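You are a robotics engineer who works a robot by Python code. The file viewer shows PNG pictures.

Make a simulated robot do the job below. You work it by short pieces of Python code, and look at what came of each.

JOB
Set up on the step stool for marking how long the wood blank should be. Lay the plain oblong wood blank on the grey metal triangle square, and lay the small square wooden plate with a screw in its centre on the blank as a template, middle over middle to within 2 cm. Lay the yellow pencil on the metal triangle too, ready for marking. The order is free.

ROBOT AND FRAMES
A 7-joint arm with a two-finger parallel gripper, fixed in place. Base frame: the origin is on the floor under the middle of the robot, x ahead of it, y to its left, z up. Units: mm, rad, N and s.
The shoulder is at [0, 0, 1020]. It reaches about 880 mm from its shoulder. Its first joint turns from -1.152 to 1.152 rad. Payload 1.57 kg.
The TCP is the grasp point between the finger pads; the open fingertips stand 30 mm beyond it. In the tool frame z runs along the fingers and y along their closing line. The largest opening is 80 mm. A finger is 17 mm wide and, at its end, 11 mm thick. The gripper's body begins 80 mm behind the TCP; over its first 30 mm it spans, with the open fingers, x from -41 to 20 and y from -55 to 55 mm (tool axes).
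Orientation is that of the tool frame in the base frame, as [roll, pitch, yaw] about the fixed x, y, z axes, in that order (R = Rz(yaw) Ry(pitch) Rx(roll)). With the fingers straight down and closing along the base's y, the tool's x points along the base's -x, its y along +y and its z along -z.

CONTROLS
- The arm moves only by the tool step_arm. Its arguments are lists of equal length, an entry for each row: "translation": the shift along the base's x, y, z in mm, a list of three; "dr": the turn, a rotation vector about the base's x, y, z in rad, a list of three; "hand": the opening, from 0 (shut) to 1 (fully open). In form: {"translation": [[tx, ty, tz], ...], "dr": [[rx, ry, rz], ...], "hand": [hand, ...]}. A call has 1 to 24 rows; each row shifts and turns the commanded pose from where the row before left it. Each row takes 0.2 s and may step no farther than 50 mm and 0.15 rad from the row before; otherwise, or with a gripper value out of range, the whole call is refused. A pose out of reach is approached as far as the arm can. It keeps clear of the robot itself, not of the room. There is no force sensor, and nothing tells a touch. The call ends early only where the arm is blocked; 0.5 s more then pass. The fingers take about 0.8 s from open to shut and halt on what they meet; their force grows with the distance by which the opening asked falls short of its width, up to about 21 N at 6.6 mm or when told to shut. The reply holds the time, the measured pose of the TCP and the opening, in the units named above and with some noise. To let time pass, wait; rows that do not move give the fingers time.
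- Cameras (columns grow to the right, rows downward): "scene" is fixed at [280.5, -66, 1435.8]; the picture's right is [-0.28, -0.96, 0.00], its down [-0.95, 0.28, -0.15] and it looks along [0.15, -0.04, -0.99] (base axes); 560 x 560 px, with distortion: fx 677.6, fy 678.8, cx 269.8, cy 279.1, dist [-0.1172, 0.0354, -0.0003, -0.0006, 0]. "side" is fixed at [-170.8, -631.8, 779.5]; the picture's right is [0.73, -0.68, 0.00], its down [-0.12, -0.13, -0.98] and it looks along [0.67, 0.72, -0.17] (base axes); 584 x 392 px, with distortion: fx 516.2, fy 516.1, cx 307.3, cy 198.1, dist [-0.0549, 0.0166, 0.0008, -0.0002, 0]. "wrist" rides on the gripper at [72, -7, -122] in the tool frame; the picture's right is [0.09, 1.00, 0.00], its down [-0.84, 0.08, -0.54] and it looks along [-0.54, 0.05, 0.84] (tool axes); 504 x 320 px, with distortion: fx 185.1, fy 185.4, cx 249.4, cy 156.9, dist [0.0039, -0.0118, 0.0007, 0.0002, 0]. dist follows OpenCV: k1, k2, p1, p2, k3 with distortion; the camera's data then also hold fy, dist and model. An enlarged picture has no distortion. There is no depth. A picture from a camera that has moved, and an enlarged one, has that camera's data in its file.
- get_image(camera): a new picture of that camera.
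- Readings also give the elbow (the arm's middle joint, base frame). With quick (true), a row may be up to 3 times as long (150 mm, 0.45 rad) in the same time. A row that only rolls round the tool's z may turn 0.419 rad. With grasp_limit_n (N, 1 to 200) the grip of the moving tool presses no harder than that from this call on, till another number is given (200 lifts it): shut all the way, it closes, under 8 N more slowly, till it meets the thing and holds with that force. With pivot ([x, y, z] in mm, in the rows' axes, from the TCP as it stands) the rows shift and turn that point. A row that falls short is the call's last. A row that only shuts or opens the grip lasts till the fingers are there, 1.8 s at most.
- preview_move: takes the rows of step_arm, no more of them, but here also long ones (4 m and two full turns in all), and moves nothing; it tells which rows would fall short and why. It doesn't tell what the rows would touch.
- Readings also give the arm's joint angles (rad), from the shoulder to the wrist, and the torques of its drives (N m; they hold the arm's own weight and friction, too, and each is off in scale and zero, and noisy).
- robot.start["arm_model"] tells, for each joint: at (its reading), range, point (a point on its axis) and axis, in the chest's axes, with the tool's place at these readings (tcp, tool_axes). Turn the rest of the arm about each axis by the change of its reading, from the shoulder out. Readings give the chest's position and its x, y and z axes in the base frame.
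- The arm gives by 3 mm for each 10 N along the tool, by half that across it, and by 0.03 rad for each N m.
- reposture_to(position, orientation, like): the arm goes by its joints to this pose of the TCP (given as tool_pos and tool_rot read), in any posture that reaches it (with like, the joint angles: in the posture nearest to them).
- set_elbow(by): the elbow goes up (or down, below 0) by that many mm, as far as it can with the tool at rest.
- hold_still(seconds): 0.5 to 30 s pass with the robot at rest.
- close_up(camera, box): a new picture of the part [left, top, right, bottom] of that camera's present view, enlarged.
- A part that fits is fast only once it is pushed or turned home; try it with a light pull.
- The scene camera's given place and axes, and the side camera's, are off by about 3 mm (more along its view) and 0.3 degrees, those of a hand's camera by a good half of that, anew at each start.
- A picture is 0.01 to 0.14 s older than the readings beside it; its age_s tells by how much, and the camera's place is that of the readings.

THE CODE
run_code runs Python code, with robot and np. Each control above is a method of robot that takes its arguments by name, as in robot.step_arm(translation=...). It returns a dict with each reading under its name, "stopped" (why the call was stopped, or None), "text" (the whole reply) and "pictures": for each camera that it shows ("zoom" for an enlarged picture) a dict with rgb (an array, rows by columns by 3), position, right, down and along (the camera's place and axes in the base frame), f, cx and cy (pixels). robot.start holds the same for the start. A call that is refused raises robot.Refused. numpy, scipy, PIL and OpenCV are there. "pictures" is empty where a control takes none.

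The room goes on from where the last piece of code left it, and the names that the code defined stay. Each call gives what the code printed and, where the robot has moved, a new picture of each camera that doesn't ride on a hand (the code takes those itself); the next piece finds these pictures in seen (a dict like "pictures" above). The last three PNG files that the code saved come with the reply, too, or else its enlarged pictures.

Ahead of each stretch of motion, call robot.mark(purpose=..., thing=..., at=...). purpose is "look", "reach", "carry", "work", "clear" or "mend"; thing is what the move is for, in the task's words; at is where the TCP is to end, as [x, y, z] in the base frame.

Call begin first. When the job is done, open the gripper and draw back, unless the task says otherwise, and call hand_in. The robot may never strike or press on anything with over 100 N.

Request:
begin()

```text
The code runs in /workdir/runs/start0.
time: 0.0
tool_pos: [438.5, 213.3, 726.4]
tool_rot: [3.141, 0.001, 3.141]
width: 79.8
joint angles: [-0.452, 0.82, 0.384, 1.415, 0.0, 0.522, 0.45]
joint torques: [0.56, -13.7, -7.83, -3.04, 0.01, 0.0, -0.07]
elbow: [286.3, 139.7, 1188.1]
chest position: [0.7, -1.0, 1020.2]
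chest axes: [[1.0, 0.0002, 0.0], [-0.0002, 1.0, 0.0], [0.0, 0.0, 1.0]]
at 0 s; pictures: scene, side
```

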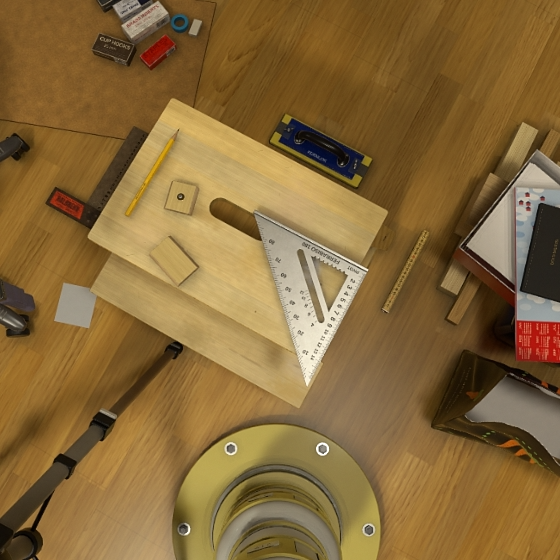

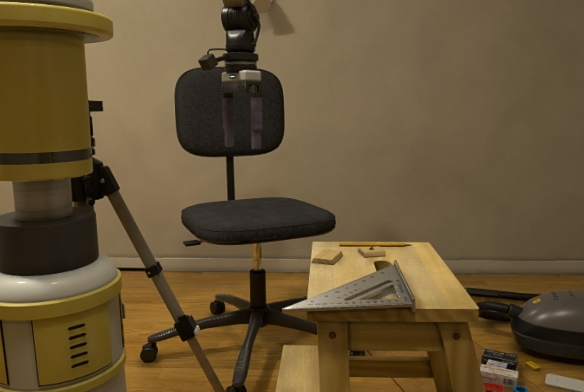

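```python
import numpy as np, cv2
from PIL import Image
print(robot.start.keys())
for k,v in robot.start.items():
    if k!='pictures': print(k, v)
for k,p in robot.start['pictures'].items():
    print(k,{a:b for a,b in p.items() if a!='rgb'})
z1=robot.close_up(camera='scene',box=[80,90,400,410])
z2=robot.close_up(camera='side',box=[275,215,485,355])
w=robot.get_image(camera='wrist')
for n,r in (('z1',z1),('z2',z2),('w',w)):
    for k,p in r['pictures'].items():
        print(n,k,p['rgb'].shape,{a:b for a,b in p.items() if a!='rgb'})
        Image.fromarray(p['rgb']).save(n+'.png')
```

```text
dict_keys(['stopped', 'text', 'time', 'tool_pos', 'tool_rot', 'width', 'joint angles', 'joint torques', 'elbow', 'chest position', 'chest axes', 'pictures', 'arm_model'])
stopped None
text time: 0.0
tool_pos: [438.5, 213.3, 726.4]
tool_rot: [3.141, 0.001, 3.141]
width: 79.8
joint angles: [-0.452, 0.82, 0.384, 1.415, 0.0, 0.522, 0.45]
joint torques: [0.56, -13.7, -7.83, -3.04, 0.01, 0.0, -0.07]
elbow: [286.3, 139.7, 1188.1]
chest position: [0.7, -1.0, 1020.2]
chest axes: [[1.0, 0.0002, 0.0], [-0.0002, 1.0, 0.0], [0.0, 0.0, 1.0]]
time 0.0
tool_pos [438.5, 213.3, 726.4]
tool_rot [3.141, 0.001, 3.141]
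width 79.8
joint angles [-0.452, 0.82, 0.384, 1.415, 0.0, 0.522, 0.45]
joint torques [0.56, -13.7, -7.83, -3.04, 0.01, 0.0, -0.07]
elbow [286.3, 139.7, 1188.1]
chest position [0.7, -1.0, 1020.2]
chest axes [[1.0, 0.0002, 0.0], [-0.0002, 1.0, 0.0], [0.0, 0.0, 1.0]]
arm_model {'at': [-0.45169, 0.81961, 0.38345, 1.41599, 0.00017, 0.5222, 0.45117], 'range': [[-1.11701, 1.11701], [-1.46608, 2.05949], [-0.45379, 1.65806], [0.03491, 2.56563], [-2.86234, 2.86234], [-2.00713, 2.00713], [-3.00197, 3.00197]], 'point': [[0.0, 0.0, -118.0], [0.0, 0.0, 0.0], [121.5, 58.9, 126.1], [285.9, 138.7, 165.8], [350.0, 169.8, 99.6], [438.7, 212.8, -71.5], [438.7, 212.8, -137.5]], 'axis': [[0.0, 0.0, -1.0], [-0.4364, 0.8997, 0.0], [-0.4364, 0.8997, 0.0], [-0.4364, 0.8997, 0.0], [0.4491, 0.2178, -0.8665], [-0.4363, 0.8998, 0.0001], [0.0003, 0.0003, -1.0]], 'slides': [False, False, False, False, False, False, False], 'tcp': [438.8, 212.9, -292.5], 'tool_axes': [[-1.0, -0.0003, -0.0003], [-0.0003, 1.0, 0.0003], [0.0003, 0.0003, -1.0]]}
scene {'position': array([ 280.5,  -66. , 1435.8]), 'right': array([-0.2811, -0.9597,  0.    ]), 'down': array([-0.9482,  0.2777, -0.1545]), 'along': array([ 0.1483, -0.0434, -0.988 ]), 'f': 677.6, 'cx': 269.8, 'cy': 279.1, 'fy': 678.8, 'dist': array([-0.1172,  0.0354, -0.0003, -0.0006,  0.    ]), 'model': 'radial', 'age_s': 0.026}
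wrist {'position': array([366.6, 206. , 849.7]), 'right': array([-9.320e-02,  9.956e-01, -5.000e-04]), 'down': array([0.8368, 0.0786, 0.5419]), 'along': array([ 0.5395,  0.0501, -0.8405]), 'f': 185.1, 'cx': 249.4, 'cy': 156.9, 'fy': 185.4, 'dist': array([ 0.0039, -0.0118,  0.0007,  0.0002,  0.    ]), 'model': 'radial', 'age_s': 0.017}
side {'position': array([-170.8, -631.8,  779.5]), 'right': array([ 0.7307, -0.6827,  0.    ]), 'down': array([-0.1187, -0.127 , -0.9848]), 'along': array([ 0.6723,  0.7195, -0.1739]), 'f': 516.2, 'cx': 307.3, 'cy': 198.1, 'fy': 516.1, 'dist': array([-0.0549,  0.0166,  0.0008, -0.0002,  0.    ]), 'model': 'radial', 'age_s': 0.039}
z1 zoom (560, 560, 3) {'position': array([ 280.5,  -66. , 1435.8]), 'right': array([-0.2811, -0.9597,  0.    ]), 'down': array([-0.9482,  0.2777, -0.1545]), 'along': array([ 0.1483, -0.0434, -0.988 ]), 'f': 1167.3, 'cx': 332.5, 'cy': 331.3, 'age_s': 0.026}
z2 zoom (391, 584, 3) {'position': array([-170.8, -631.8,  779.5]), 'right': array([ 0.7307, -0.6827,  0.    ]), 'down': array([-0.1187, -0.127 , -0.9848]), 'along': array([ 0.6723,  0.7195, -0.1739]), 'f': 1421.1, 'cx': 89.3, 'cy': -45.8, 'age_s': 0.039}
w wrist (320, 504, 3) {'position': array([366.6, 206. , 849.7]), 'right': array([-9.320e-02,  9.956e-01, -5.000e-04]), 'down': array([0.8368, 0.0786, 0.5419]), 'along': array([ 0.5395,  0.0501, -0.8405]), 'f': 185.1, 'cx': 249.4, 'cy': 156.9, 'fy': 185.4, 'dist': array([ 0.0039, -0.0118,  0.0007,  0.0002,  0.    ]), 'model': 'radial', 'age_s': 0.017}
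at 0 s; pictures: z1.png, z2.png, w.png
```

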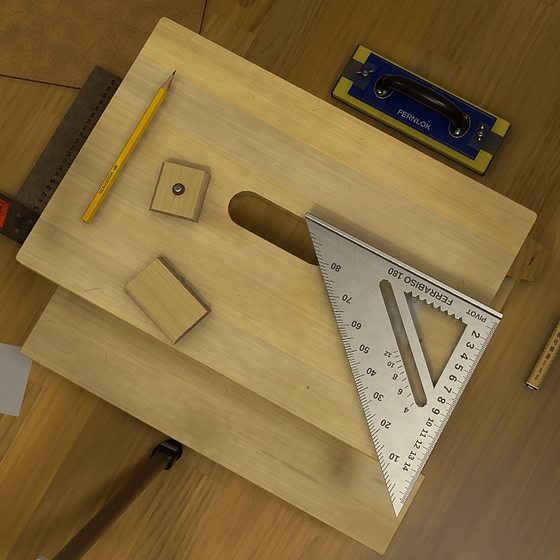

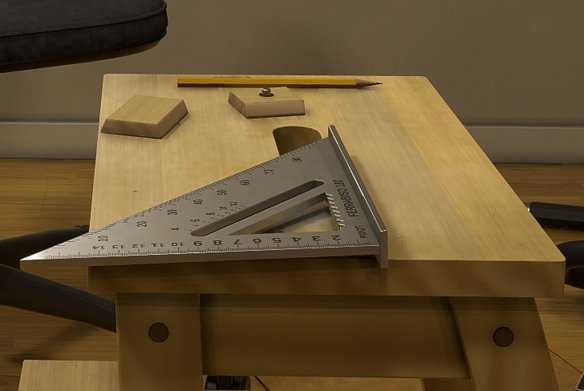

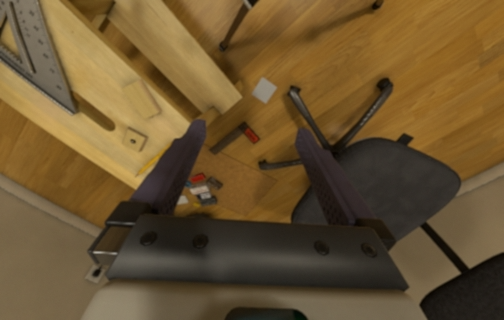

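```python
Z={}
def zoom(name,cam,box,scale=None):
    r=robot.close_up(camera=cam,box=box)
    p=r['pictures']['zoom']; Z[name]=p
    Image.fromarray(p['rgb']).save(name+'.png')
    print(name,p['rgb'].shape,p['f'],p['cx'],p['cy'])
    return p
Z['z1']=z1['pictures']['zoom'];Z['z2']=z2['pictures']['zoom']
zoom('s_small','scene',[110,160,240,290])
zoom('d_small','side',[300,225,420,285])
zoom('s_tri','scene',[220,200,410,390])
```

```text
s_small (560, 560, 3) 2884.2 686.6 512.0
d_small (391, 584, 3) 2501.6 35.4 -81.0
s_tri (560, 560, 3) 1983.1 146.1 232.8
at 0 s; pictures: s_small.png, d_small.png, s_tri.png
```

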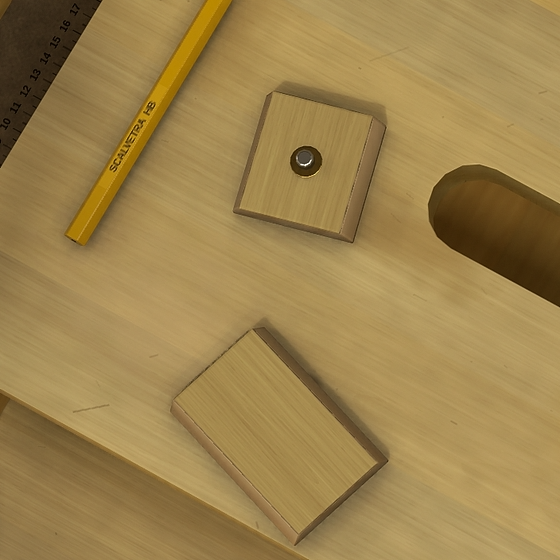

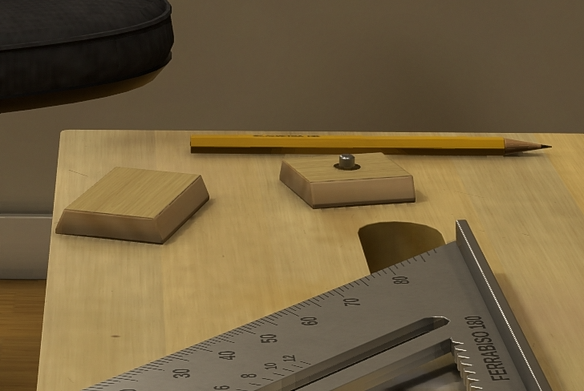

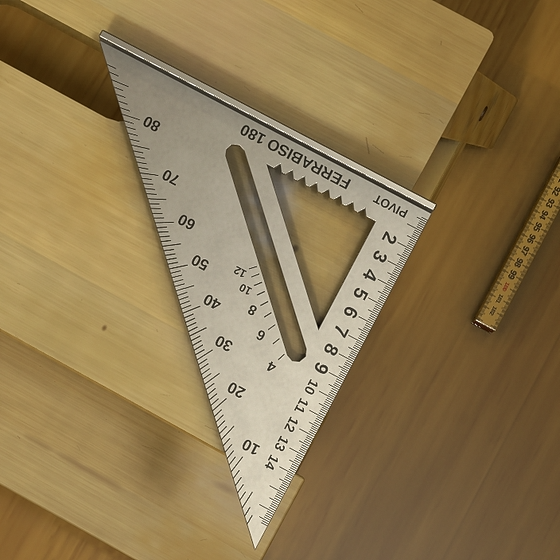

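```python
def up(name,k=2):
    im=Image.fromarray(Z[name]['rgb']); im=im.resize((im.width*k,im.height*k),Image.LANCZOS); im.save(name+'_u.png')
zoom('d_a','side',[305,230,402,295])
zoom('d_b','side',[275,250,430,330])
zoom('s_pen','scene',[105,115,215,225])
up('d_a');up('d_b');up('s_pen')
```

```text
d_a (391, 584, 3) 3092.5 14.1 -191.4
d_b (391, 584, 3) 1934.5 121.2 -150.4
s_pen (560, 560, 3) 3386.0 834.1 829.8
at 0 s; pictures: d_a_u.png, d_b_u.png, s_pen_u.png
```

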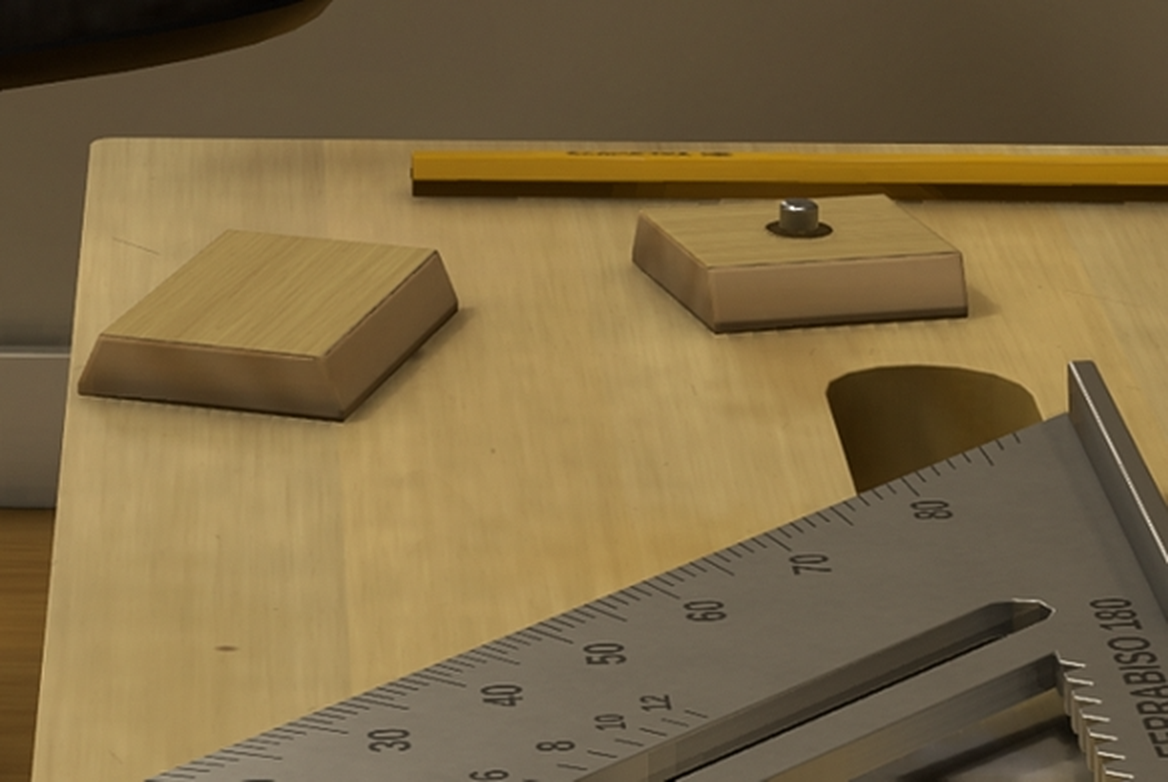

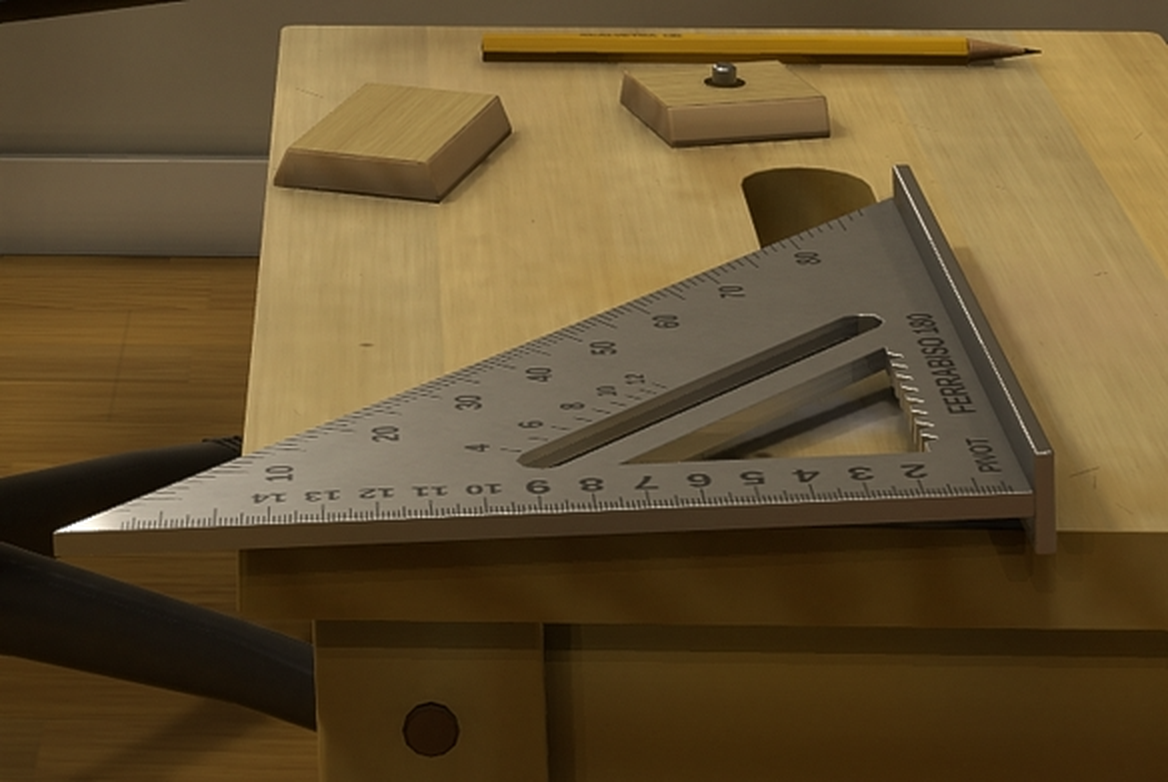

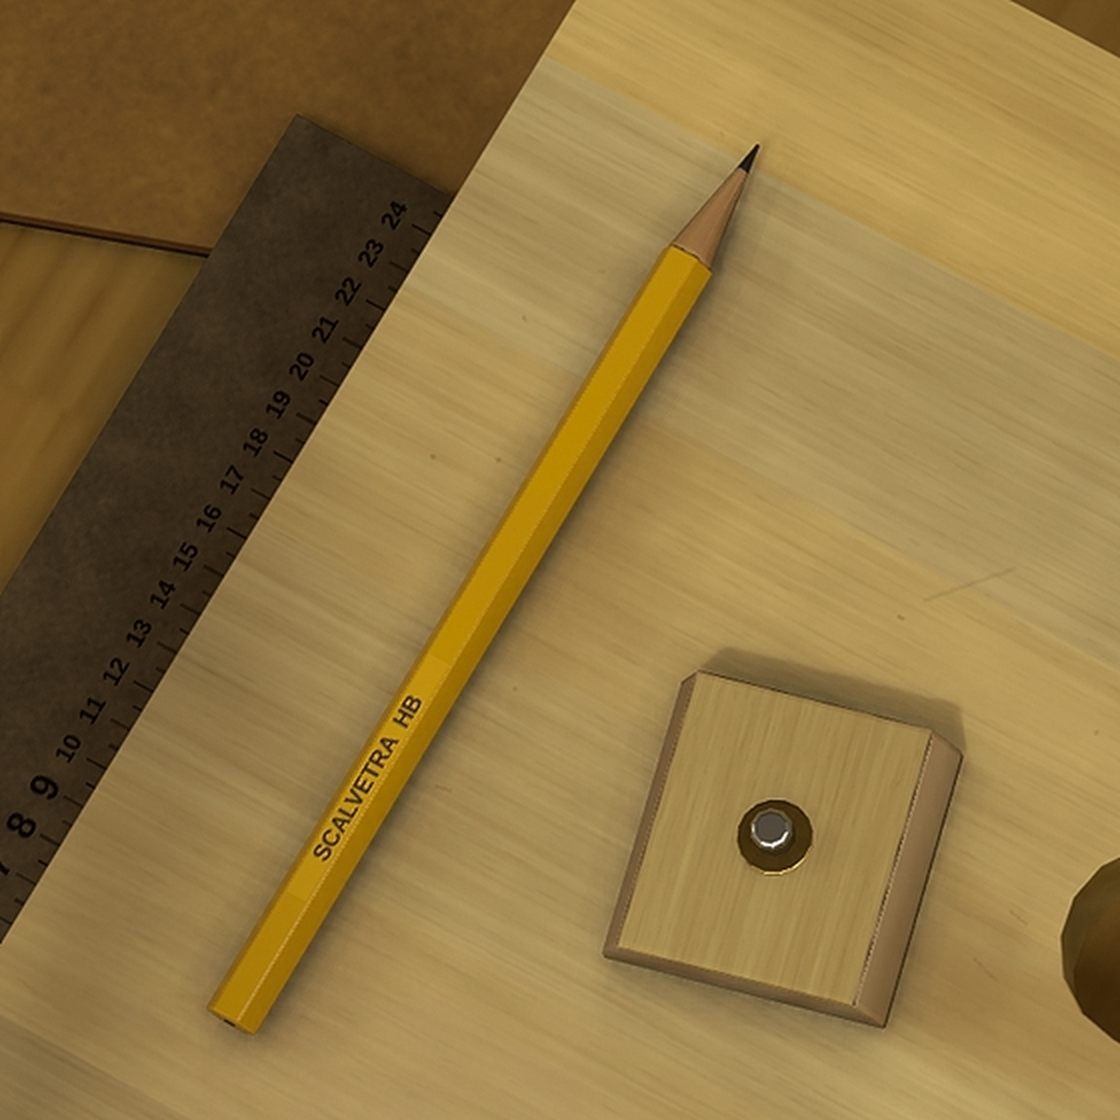

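```python
def ray(p,u,v,k=1):
    u=(u+0.5)/k-0.5; v=(v+0.5)/k-0.5
    x=(u-p['cx'])/p['f']; y=(v-p['cy'])/p.get('fy',p['f'])
    if 'dist' in p:
        x,y=cv2.undistortPoints(np.array([[[x,y]]],float),np.eye(3),np.array(p['dist']))[0,0]
    d=x*np.array(p['right'])+y*np.array(p['down'])+np.array(p['along'])
    return np.array(p['position'],float),d/np.linalg.norm(d)
def tri(*rays):
    A=np.zeros((3,3));b=np.zeros(3)
    for o,d in rays:
        M=np.eye(3)-np.outer(d,d);A+=M;b+=M@o
    X=np.linalg.solve(A,b)
    return X,[round(float(np.linalg.norm(np.cross(X-o,d))),2) for o,d in rays]
def onz(r,z):
    o,d=r; return o+d*(z-o[2])/d[2]
def proj(p,X,k=1):
    q=np.array(X,float)-p['position']
    x=q@p['right']/(q@p['along']);y=q@p['down']/(q@p['along'])
    if 'dist' in p:
        k1,k2,p1,p2,k3=p['dist'];r2=x*x+y*y;c=1+k1*r2+k2*r2*r2+k3*r2**3
        x,y=x*c+2*p1*x*y+p2*(r2+2*x*x),y*c+p1*(r2+2*y*y)+2*p2*x*y
    u=p['f']*x+p['cx'];v=p.get('fy',p['f'])*y+p['cy']
    return np.array([(u+.5)*k-.5,(v+.5)*k-.5])
np.set_printoptions(precision=1,suppress=True)
pts={
'pen_tip':(('s_pen',758,145,2),('d_b',1041,51,2)),
'pen_end':(('s_pen',232,1020,2),('d_a',413,173,2)),
'pl_t1':(('s_pen',697,672,2),('d_a',886,195,2)),
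'pl_t2':(('s_pen',932,731,2),('d_a',960,252,2)),
'pl_t3':(('s_pen',856,1005,2),('d_a',709,267,2)),
'pl_t4':(('s_pen',618,946,2),('d_a',641,213,2)),
'pl_b2':(('s_pen',963,755,2),('d_a',968,316,2)),
'pl_b3':(('s_pen',886,1026,2),('d_a',716,333,2)),
'pl_b4':(('s_pen',604,955,2),('d_a',633,262,2)),
'screw':(('s_pen',771,829,2),('d_a',798,202,2)),
'bl_t1':(('s_small',253,329,1),('d_a',437,250,2)),
'bl_t2':(('s_small',377,462,1),('d_a',325,358,2)),
'bl_t3':(('s_small',298,531,1),('d_a',101,335,2)),
'bl_t4':(('s_small',174,399,1),('d_a',228,230,2)),
'bl_b1':(('s_small',263,327,1),('d_a',458,308,2)),
'bl_b2':(('s_small',388,461,1),('d_a',343,421,2)),
'bl_b3':(('s_small',296,545,1),('d_a',79,394,2)),
'tr_tip':(('s_tri',255,548,1),('d_b',55,533,2)),
'tr_lipA':(('s_tri',102,31,1),('d_b',908,165,2)),
'tr_lipB':(('s_tri',436,206,1),('d_b',1052,452,2)),
'tr_B':(('s_tri',431,212,1),('d_b',1032,492,2)),
'tr_A':(('s_tri',101,41,1),('d_b',893,198,2)),
'hole_c':(('s_tri',319,329,1),('d_b',622,463,2)),
'stool_nl':(('z1',16,258,1),('d_b',282,27,2)),
'stool_fl':(('z1',163,17,1),('z2',424,76,1)),
'stool_fr':(('z1',537,214,1),('z2',565,261,1)),
}
P={}
for n,obs in pts.items():
    X,e=tri(*[ray(Z[a],u,v,k) for a,u,v,k in obs]);P[n]=X;print(n,X,e)
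```

```text
pen_tip [669.4 -43.9 506.7] [1.09, 1.09]
pen_end [565.   61.6 506.3] [0.48, 0.48]
pl_t1 [594.1 -15.4 512.4] [1.17, 1.17]
pl_t2 [576.3 -44.9 512.4] [1.03, 1.03]
pl_t3 [540.8 -24.  512.6] [0.84, 0.84]
pl_t4 [558.7   5.8 511.8] [0.9, 0.9]
pl_b2 [574.7 -48.  503. ] [1.08, 1.08]
pl_b3 [539.5 -26.8 502.8] [0.86, 0.86]
pl_b4 [560.7   8.9 502.6] [0.77, 0.77]
screw [567.4 -19.5 517.1] [0.89, 0.89]
bl_t1 [517.7  12.1 512.3] [0.73, 0.73]
bl_t2 [464.  -15.3 511.9] [1.0, 1.0]
bl_t3 [448.8  15.8 511.8] [0.27, 0.27]
bl_t4 [502.3  43.  512.2] [0.58, 0.58]
bl_b1 [519.9   9.5 503. ] [0.78, 0.78]
bl_b2 [465.1 -18.3 502.6] [0.89, 0.89]
bl_b3 [446.4  18.3 502.5] [0.48, 0.48]
tr_tip [ 264.6 -114.2  504.2] [0.63, 0.63]
tr_lipA [ 517.5 -114.5  522.1] [1.54, 1.54]
tr_lipB [ 393.1 -241.4  521.6] [1.97, 1.97]
tr_B [ 391.5 -239.2  513.9] [1.32, 1.32]
tr_A [ 514.7 -112.9  514.5] [1.34, 1.34]
hole_c [ 353.9 -172.7  510.6] [1.57, 1.57]
stool_nl [551.3 124.5 502.3] [0.37, 0.37]
stool_fl [719.2 -46.  503.4] [1.17, 1.17]
stool_fr [ 468.3 -297.6  501.4] [1.74, 1.74]
at 0 s; pictures: none, as the robot has not moved
```

```python
zoom('d_grip','side',[170,60,320,160])
zoom('w0a','wrist',[70,70,200,180])
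zoom('w0f','wrist',[170,95,330,200])
up('d_grip');up('w0a');up('w0f')
print({a:b for a,b in Z['w0a'].items() if a!='rgb'})
```

```text
d_grip (391, 584, 3) 1994.6 534.5 538.4
w0a (319, 504, 3) 531.4 583.8 252.6
w0f (319, 504, 3) 563.0 250.1 188.0
{'position': array([366.6, 206. , 849.7]), 'right': array([-0.1,  1. , -0. ]), 'down': array([0.8, 0.1, 0.5]), 'along': array([ 0.5,  0.1, -0.8]), 'f': 531.4, 'cx': 583.8, 'cy': 252.6, 'age_s': 0.017}
at 0 s; pictures: d_grip_u.png, w0a_u.png, w0f_u.png
```

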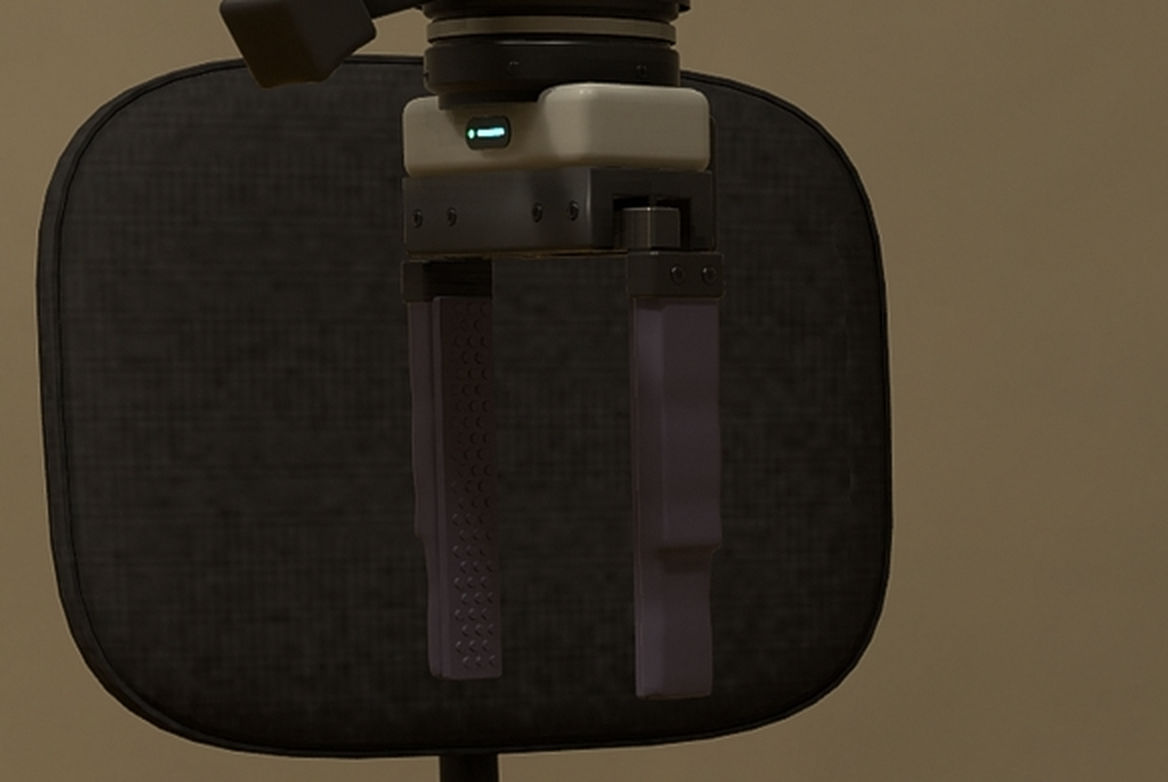

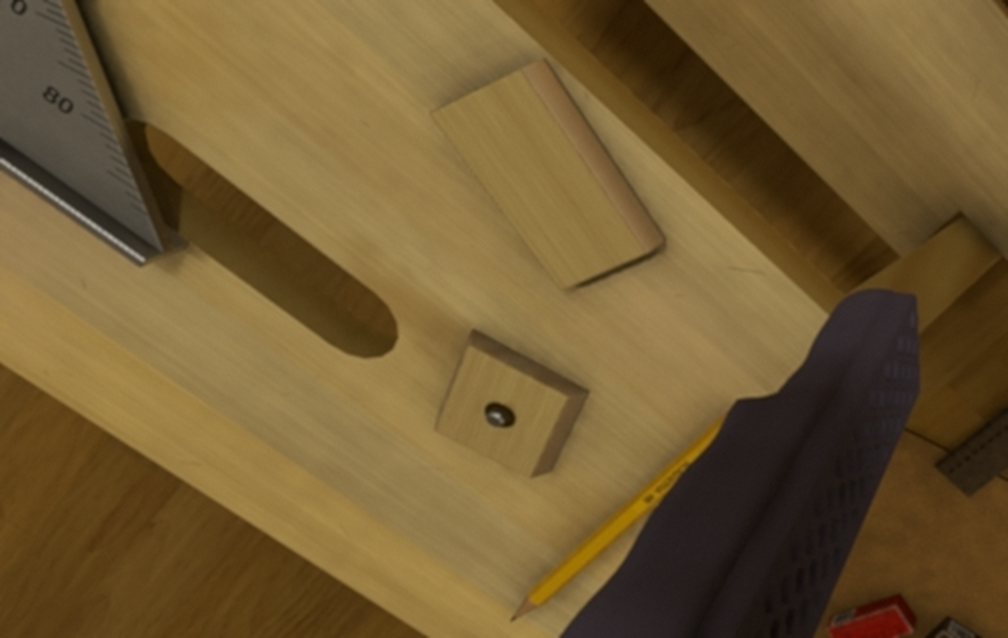

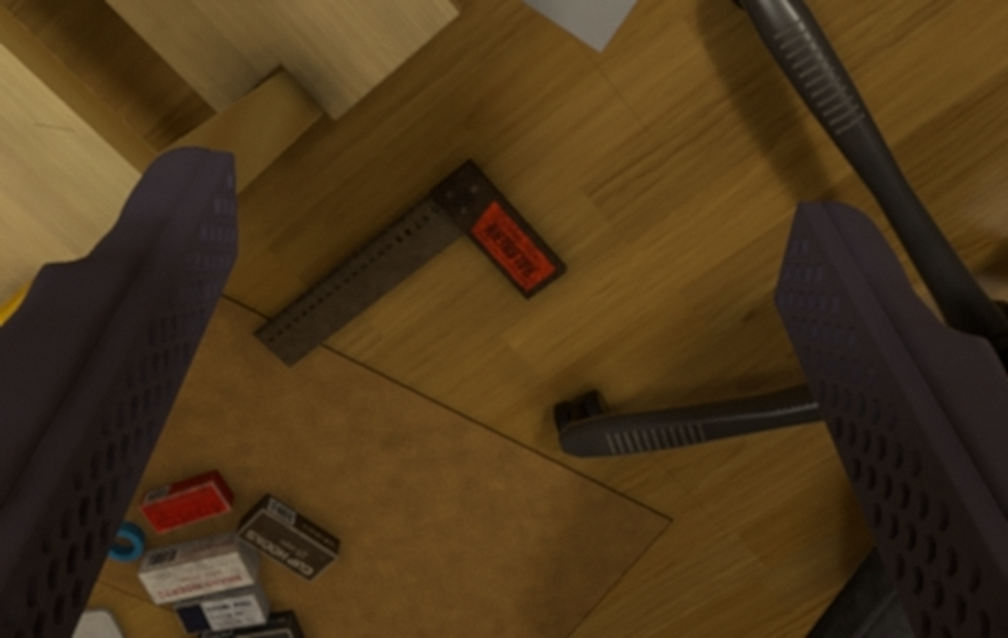

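```python
from scipy.spatial.transform import Rotation as Rot
np.set_printoptions(precision=2,suppress=True)
def Rm(rpy): return Rot.from_euler('xyz',rpy).as_matrix()
tp=np.array(robot.start['tool_pos']);R0=Rm(robot.start['tool_rot'])
for sy in (1,-1):
    for sx in (1,-1):
        for yy in (40,51):
            X=tp+R0@np.array([sx*8.5,sy*yy,30]);print(sx,sy*yy,X,proj(Z['d_grip'],X,2),proj(Z['w0f'],X,2))
wobs={'pen_tip':(513,620),'pl_t3':(470,342),'pl_t4':(571,397),'pl_t1':(532,476),'pl_t2':(436,429),'pl_b4':(588,391),'pl_b3':(475,330),'bl_t2':(432,112),'bl_t3':(525,68),'bl_t4':(645,253),'bl_t1':(567,289),'bl_b3':(546,59),'tr_lipA':(142,265),'tr_A':(162,250)}
for n,(u,v) in wobs.items():
    X,e=tri(*([ray(Z[a],uu,vv,k) for a,uu,vv,k in pts[n]]+[ray(Z['w0a'],u,v,2)]))
    print(n,proj(Z['w0a'],P[n],2),(u,v),P[n],X,e)
```

```text
1 40 [430.05 253.32 696.42] [444.88 692.05] [781.64 197.86]
1 51 [430.06 264.32 696.42] [421.37 689.65] [854.99 204.37]
-1 40 [447.05 253.31 696.43] [498.04 688.56] [756.62 299.02]
-1 51 [447.06 264.31 696.44] [474.39 686.22] [826.22 304.88]
1 -40 [430.01 173.32 696.37] [627.07 710.64] [233.12 149.13]
1 -51 [430.   162.32 696.36] [653.78 713.37] [155.57 142.24]
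-1 -40 [447.01 173.31 696.38] [681.21 706.75] [236.95 255.28]
-1 -51 [447.   162.31 696.38] [708.04 709.42] [163.59 249.1 ]
pen_tip [498.11 621.43] (513, 620) [669.36 -43.89 506.67] [671.17 -42.06 504.26] [1.72, 2.46, 2.29]
pl_t3 [456.2  346.04] (470, 342) [540.84 -23.99 512.57] [541.37 -22.63 510.6 ] [0.87, 2.27, 2.25]
pl_t4 [557.31 398.55] (571, 397) [558.72   5.84 511.81] [559.68   7.45 509.88] [1.27, 2.12, 2.02]
pl_t1 [518.68 479.23] (532, 476) [594.08 -15.4  512.37] [594.98 -13.9  510.31] [1.11, 2.5, 2.17]
pl_t2 [423.33 430.98] (436, 429) [576.33 -44.88 512.39] [577.2  -43.61 510.57] [1.08, 2.14, 1.84]
pl_b4 [579.26 392.51] (588, 391) [560.66   8.9  502.65] [561.22   9.95 501.34] [0.8, 1.6, 1.4]
pl_b3 [462.47 330.19] (475, 330) [539.46 -26.83 502.83] [540.38 -25.49 501.14] [1.21, 1.83, 1.67]
bl_t2 [419.43 117.18] (432, 112) [464.01 -15.3  511.86] [463.99 -14.17 510.3 ] [0.54, 2.28, 2.18]
bl_t3 [511.86  74.76] (525, 68) [448.8   15.79 511.79] [448.6   17.07 510.21] [1.0, 1.84, 2.5]
bl_t4 [635.39 255.48] (645, 253) [502.34  42.98 512.23] [502.64  44.11 510.95] [0.7, 1.55, 1.59]
bl_t1 [549.12 291.59] (567, 289) [517.73  12.09 512.34] [518.61  14.08 509.97] [1.48, 2.41, 2.63]
bl_b3 [534.13  61.08] (546, 59) [446.36  18.31 502.51] [446.61  19.54 501.12] [0.86, 1.56, 1.76]
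tr_lipA [129.59 267.16] (142, 265) [ 517.49 -114.46  522.06] [ 517.94 -113.64  520.59] [1.13, 2.41, 1.57]
tr_A [150.02 251.25] (162, 250) [ 514.71 -112.87  514.53] [ 515.24 -112.04  513.11] [1.07, 2.14, 1.45]
at 0 s; pictures: none, as the robot has not moved
```

```python
cmd={'p':np.array(robot.start['tool_pos'],float),'R':Rot.from_euler('xyz',[np.pi,0,np.pi]),'h':1.0}
def Rclose(deg,tilt=None):
    # fingers down, closing line at 'deg' from base x
    R=Rot.from_euler('z',deg-90,degrees=True)*Rot.from_euler('xyz',[np.pi,0,np.pi])
    return R if tilt is None else tilt*R
def ease(t): return 0.5-0.5*np.cos(np.pi*t)
def rows_from(ps,Rs,hs):
    T=[];D=[];p=cmd['p'];R=cmd['R']
    for q,S in zip(ps,Rs):
        T.append((q-p).tolist());D.append((S*R.inv()).as_rotvec().tolist());p=q;R=S
    return dict(translation=T,dr=D,hand=[float(h) for h in hs])
def line(p1,R1,n,h1=None):
    p0,R0_,h0=cmd['p'],cmd['R'],cmd['h'];h1=h0 if h1 is None else h1
    rv=(R1*R0_.inv()).as_rotvec();s=[ease((i+1)/n) for i in range(n)]
    return [p0+(np.array(p1,float)-p0)*a for a in s],[Rot.from_rotvec(rv*a)*R0_ for a in s],[h0+(h1-h0)*a for a in s]
def check(plan):
    r=rows_from(*plan)
    print('rows',len(r['hand']),'max step',np.linalg.norm(r['translation'],axis=1).max().round(1),'max turn',np.linalg.norm(r['dr'],axis=1).max().round(3))
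    print(robot.preview_move(**r)['text'])
last=None
def go(plan,**kw):
    global last
    r=robot.step_arm(**rows_from(*plan),**kw)
    cmd['p']=plan[0][-1];cmd['R']=plan[1][-1];cmd['h']=plan[2][-1];last=r
    print(r['text']);print('stopped',r['stopped'],'| err',np.array(r['tool_pos'])-cmd['p'],np.degrees((Rot.from_euler('xyz',r['tool_rot'])*cmd['R'].inv()).as_rotvec()))
    return r
bl_c=(P['bl_t1']+P['bl_t2']+P['bl_t3']+P['bl_t4'])/4
ax=(P['bl_t1']-P['bl_t2']+P['bl_t4']-P['bl_t3'])/2
bl_ang=np.degrees(np.arctan2(ax[1],ax[0]));print(bl_c,bl_ang,np.linalg.norm(ax))
plan=line([bl_c[0]+0.5,bl_c[1]+1.5,566],Rclose(bl_ang),12)
check(plan)
```

```text
[483.22  13.89 512.05] 26.969511608831777 60.179673875171915
rows 12 max step 33.5 max turn 0.142
every row is in reach
at 0 s; pictures: scene, side
```

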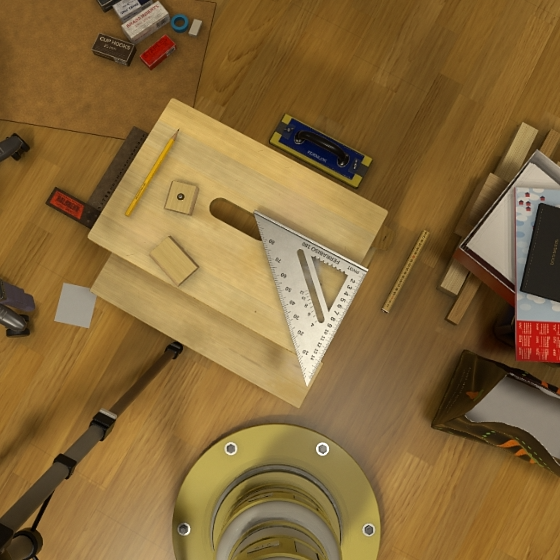

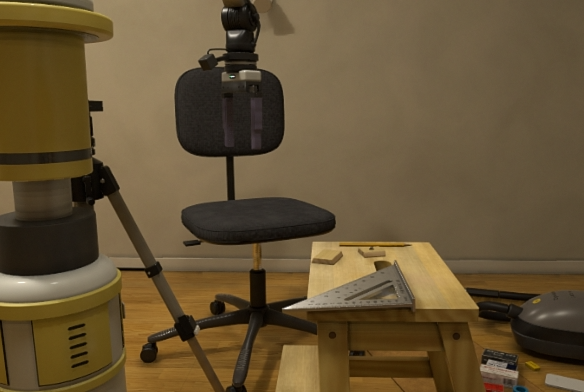

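```python
robot.mark(purpose='reach',thing='plain oblong wood blank',at=[483.7,15.4,532.0])
r=go(plan)
S1=r
zoom('d1','side',[295,215,405,289])
zoom('w1','wrist',[170,80,330,182])
zoom('w1w','wrist',[60,0,440,241])
up('d1');up('w1');up('w1w')
```

```text
time: 2.8
tool_pos: [483.1, 14.9, 566.9]
tool_rot: [-3.139, -0.004, 2.043]
width: 79.8
joint angles: [-0.03, 1.197, 0.426, 1.159, 0.007, 0.363, 1.122]
joint torques: [0.41, -14.75, -7.05, -2.33, -0.06, -0.11, -0.06]
elbow: [354.8, 11.6, 1048.5]
joints allow a turn about the tool's z of: [1.745, -4.014]
chest position: [0.7, -1.0, 1020.2]
chest axes: [[1.0, 0.0, 0.0], [0.0, 1.0, 0.0], [0.0, 0.0, 1.0]]
stopped None | err [-0.62 -0.49  0.9 ] [0.14 0.24 0.09]
d1 (391, 584, 3) 2719.5 66.2 -89.1
w1 (319, 504, 3) 579.2 250.1 240.5
w1w (319, 504, 3) 236.5 251.3 209.2
at 3 s; pictures: scene, side, d1_u.png, w1_u.png, w1w_u.png
```

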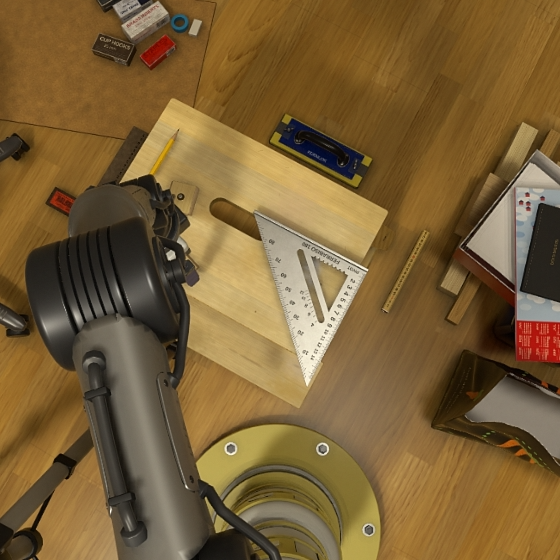

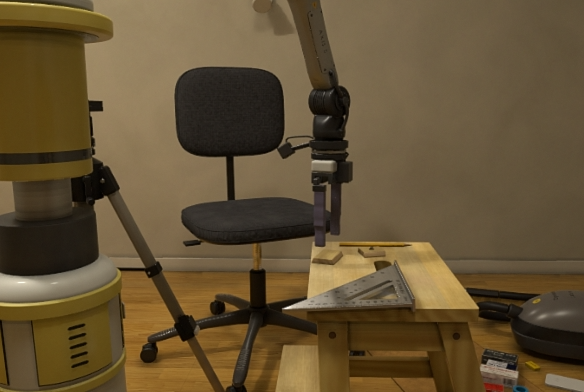

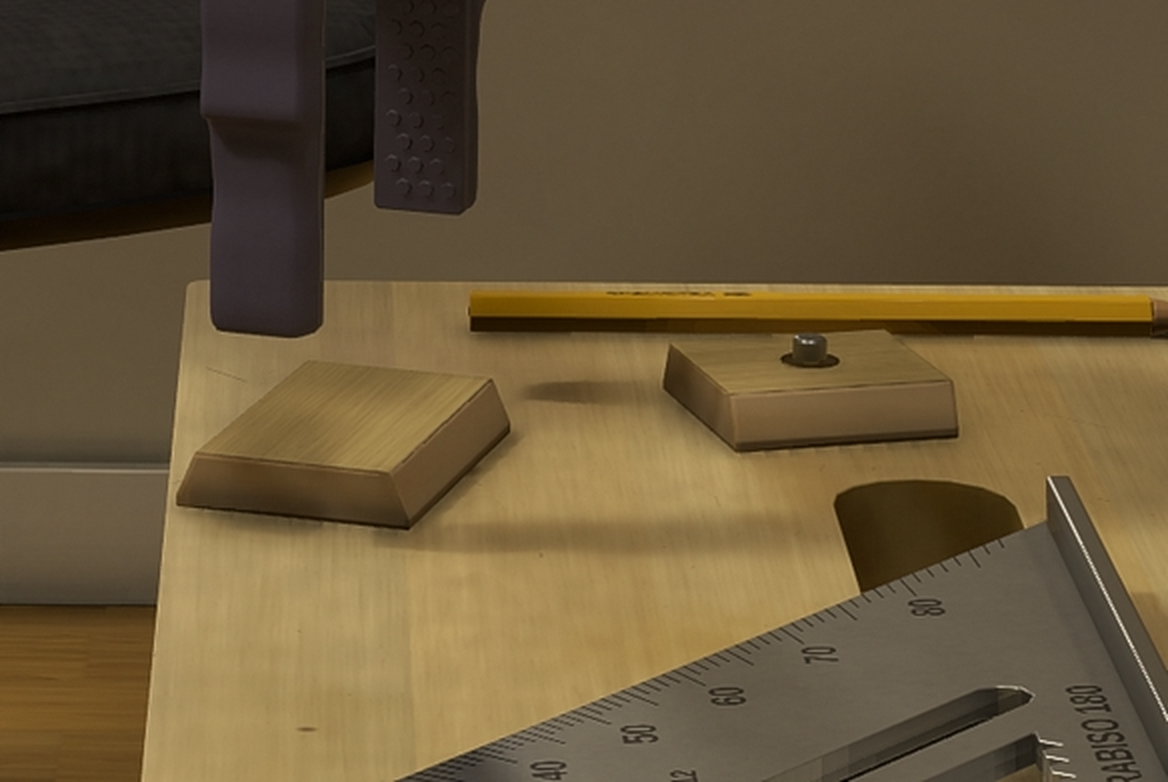

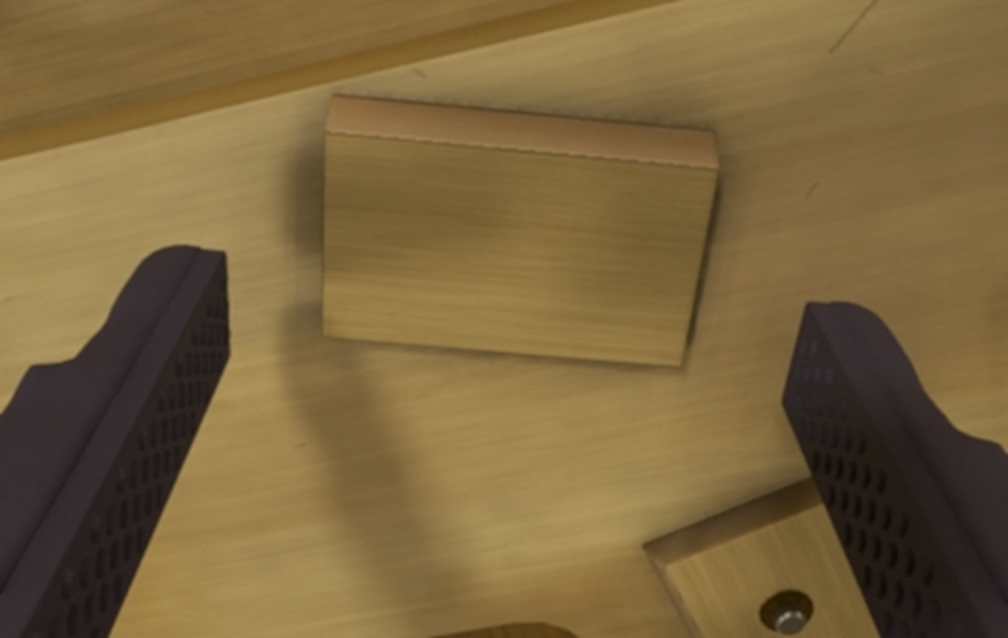

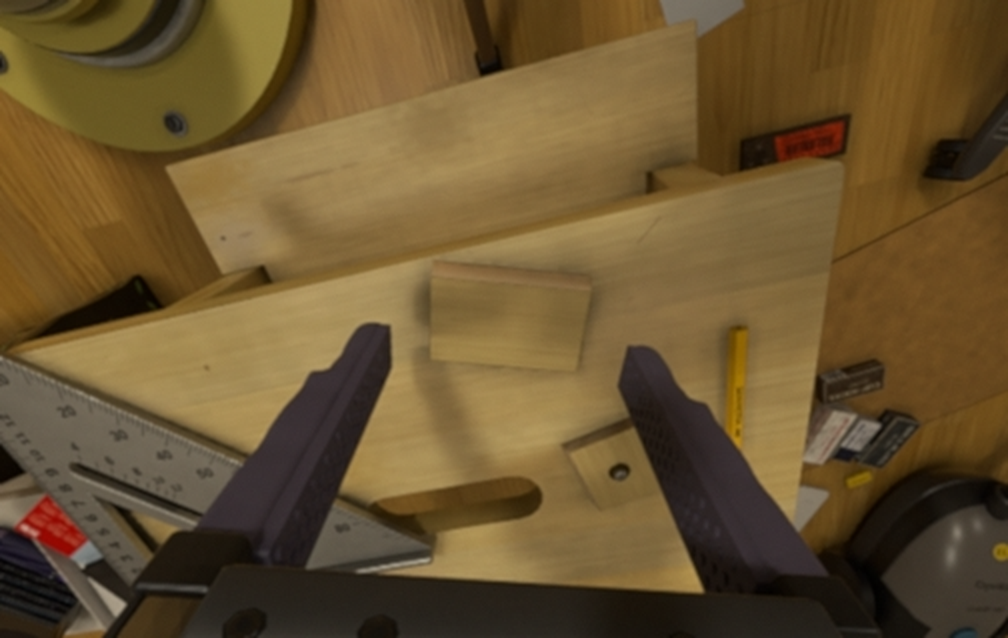

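```python
from scipy.optimize import least_squares
S0=robot.start
camof=lambda n:'scene' if n in('z1',) or n.startswith('s') else ('wrist' if n.startswith('w') else 'side')
OBS=[]  # (picture, point, u, v, k, sigma px)
for n,obs in pts.items():
    for a,u,v,k in obs: OBS.append((a,n,u,v,k,1.5 if not n.startswith('stool') else 4))
for n,(u,v) in wobs.items(): OBS.append(('w0a',n,u,v,2,2.5))
for n,(u,v) in {'bl_t3':(326,132),'bl_t4':(719,168),'bl_t1':(682,366),'bl_t2':(324,336),'bl_b3':(333,95),'pl_b3':(642,545),'pl_t3':(665,566),'screw':(791,622)}.items(): OBS.append(('w1',n,u,v,2,2))
for n,(u,v) in {'pen_end':(739,327),'tr_lipA':(431,563)}.items(): OBS.append(('w1w',n,u,v,2,2.5))
FO=[('d_grip',S0,(8.5,40),441,680),('d_grip',S0,(-8.5,40),501,678),('d1',S1,(8.5,40),375,208),('d1',S1,(-8.5,40),466,214),
    ('w1',S1,(8.5,-40),226,252),('w1',S1,(-8.5,-40),230,354),('w1',S1,(8.5,40),807,303),('w1',S1,(-8.5,40),782,402),
    ('w0f',S0,(8.5,-40),234,153),('w0f',S0,(-8.5,-40),237,254),('w0f',S0,(8.5,40),799,203),('w0f',S0,(-8.5,40),776,298)]
POSE={'w0a':0,'w0f':0,'w1':1,'w1w':1,'d_grip':0,'d1':1}
STATES=[S0,S1]
def corr(p,c):
    B=np.array([p['right'],p['down'],p['along']],float).T
    B2=B@Rot.from_rotvec(np.radians(c[3:6])).as_matrix()
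    q=dict(p);q['position']=np.array(p['position'])+B@c[:3];q['right'],q['down'],q['along']=B2.T
    return q
def solve():
    names=list(P);ns=len(STATES)
    def unpack(x):
        C={'scene':x[0:6],'side':x[6:12],'wrist':x[12:18]};F=x[18:21];E=x[21:21+6*ns].reshape(ns,6)
        return C,F,E,dict(zip(names,x[21+6*ns:].reshape(-1,3)))
    def cam(a,C,E):
        p=corr(Z[a],C[camof(a)])
        if camof(a)=='wrist':
            i=POSE[a];t=np.array(STATES[i]['tool_pos']);Q=Rot.from_rotvec(np.radians(E[i,3:])).as_matrix()
            p['position']=t+E[i,:3]+Q@(p['position']-t)
            for kx in('right','down','along'):p[kx]=Q@p[kx]
        return p
    def res(x):
        C,F,E,X=unpack(x);r=[];cs={}
        for a,n,u,v,k,s in OBS:
            if a not in cs: cs[a]=cam(a,C,E)
            r+=list((proj(cs[a],X[n],k)-[u,v])/s)
        for a,S,(fx,fy),u,v in FO:
            i=POSE[a];Q=Rot.from_rotvec(np.radians(E[i,3:])).as_matrix()
            W=np.array(S['tool_pos'])+E[i,:3]+Q@Rm(S['tool_rot'])@np.array([fx+np.sign(fx)*F[0],fy+np.sign(fy)*F[1],30+F[2]])
            r+=list((proj(cam(a,C,E),W,2)-[u,v])/2.5)
        for c in('scene','side'): r+=list(C[c]/[2.5,2.5,5,.25,.25,.25])
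        r+=list(C['wrist']/[1.5,1.5,2.5,.15,.15,.15]);r+=list(F/[.7,.7,.7]);r+=list((E/[.4,.4,.4,.1,.1,.1]).ravel())
        return np.array(r)
    x0=np.r_[np.zeros(21+6*ns),np.concatenate([P[n] for n in names])]
    s=least_squares(res,x0,loss='soft_l1');C,F,E,X=unpack(s.x)
    sd=np.sqrt(np.diag(np.linalg.inv(s.jac.T@s.jac)))[21+6*ns:].reshape(-1,3)
    print('rms',np.sqrt(np.mean(s.fun**2)),C,F,E)
    for n,d in zip(names,sd):print(n,X[n],d)
    return C,X
C,X=solve()
```

```text
rms 0.5097941521738086 {'scene': array([ 0.26, -0.03, -3.94,  0.01, -0.02, -0.29]), 'side': array([-0.94,  0.49,  4.47, -0.11, -0.04,  0.03]), 'wrist': array([-1.58, -0.56,  0.07, -0.03, -0.01, -0.04])} [-0.35  0.99 -0.06] [[ 0.11  0.    0.01 -0.   -0.02  0.03]
 [-0.1  -0.03 -0.01  0.   -0.   -0.02]]
pen_tip [670.55 -41.47 503.96] [0.93 0.7  1.14]
pen_end [565.21  63.69 503.8 ] [0.66 0.54 0.96]
pl_t1 [594.56 -13.32 509.92] [0.71 0.59 0.97]
pl_t2 [576.76 -43.06 510.12] [0.66 0.61 0.96]
pl_t3 [541.09 -22.26 510.31] [0.58 0.55 0.91]
pl_t4 [558.98   7.74 509.44] [0.62 0.53 0.93]
pl_b2 [575.14 -46.18 500.71] [0.67 0.62 0.97]
pl_b3 [539.59 -25.24 500.73] [0.58 0.55 0.93]
pl_b4 [560.88  10.74 500.35] [0.63 0.54 0.96]
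screw [567.75 -17.6  514.71] [0.63 0.55 0.93]
bl_t1 [518.02  13.95 510.01] [0.55 0.52 0.9 ]
bl_t2 [463.65 -14.26 510.  ] [0.51 0.55 0.87]
bl_t3 [447.83  16.76 510.02] [0.5  0.5  0.87]
bl_t4 [502.15  44.49 510.07] [0.51 0.48 0.89]
bl_b1 [519.88  11.09 500.83] [0.68 0.63 0.93]
bl_b2 [464.8  -17.17 500.79] [0.64 0.66 0.91]
bl_b3 [446.02  19.49 500.63] [0.49 0.5  0.88]
tr_tip [ 263.45 -114.57  503.77] [0.99 1.03 1.06]
tr_lipA [ 517.56 -113.38  520.33] [0.71 0.78 0.96]
tr_lipB [ 392.85 -241.    520.82] [1.01 1.17 1.07]
tr_B [ 390.91 -238.52  513.01] [1.12 1.21 1.09]
tr_A [ 514.79 -111.68  512.8 ] [0.73 0.78 0.97]
hole_c [ 353.38 -172.64  509.8 ] [0.96 1.06 1.03]
stool_nl [550.96 127.03 499.63] [2.85 2.9  1.87]
stool_fl [720.7  -43.31 500.56] [3.95 2.87 3.72]
stool_fr [ 468.41 -296.47  500.42] [3.28 2.42 2.71]
at 3 s; pictures: none, as the robot has not moved
```

```python
ZS=500.4
def hold(n,h): return [cmd['p'].copy()]*n,[cmd['R']]*n,[h]*n
def cat(*plans): return tuple(sum((list(p[i]) for p in plans),[]) for i in range(3))
a=line([483.2,15.4,531.9],Rclose(27.2),4,0.92)
b=([a[0][-1]]*2,[a[1][-1]]*2,[0.92,0.0])
r=go(cat(a,b),grasp_limit_n=14)
S2=r
zoom('d2','side',[295,215,405,289])
zoom('w2','wrist',[170,80,330,182])
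up('d2');up('w2')
```

```text
time: 4.7
tool_pos: [484.0, 16.4, 533.8]
tool_rot: [3.14, 0.001, 2.044]
width: 61.1
joint angles: [-0.033, 1.292, 0.417, 1.084, -0.003, 0.347, 1.134]
joint torques: [0.65, -15.12, -6.69, -1.92, 0.07, -0.09, -0.09]
elbow: [357.7, 10.3, 1016.0]
joints allow a turn about the tool's z of: [1.745, -4.014]
chest position: [0.7, -1.0, 1020.2]
chest axes: [[1.0, 0.0, 0.0], [0.0, 1.0, 0.0], [0.0, 0.0, 1.0]]
stopped None | err [0.8 1.  1.9] [-0.01 -0.11 -0.09]
d2 (391, 584, 3) 2719.5 66.2 -89.1
w2 (319, 504, 3) 579.2 250.1 240.5
at 5 s; pictures: scene, side, w2.png, d2_u.png, w2_u.png
```

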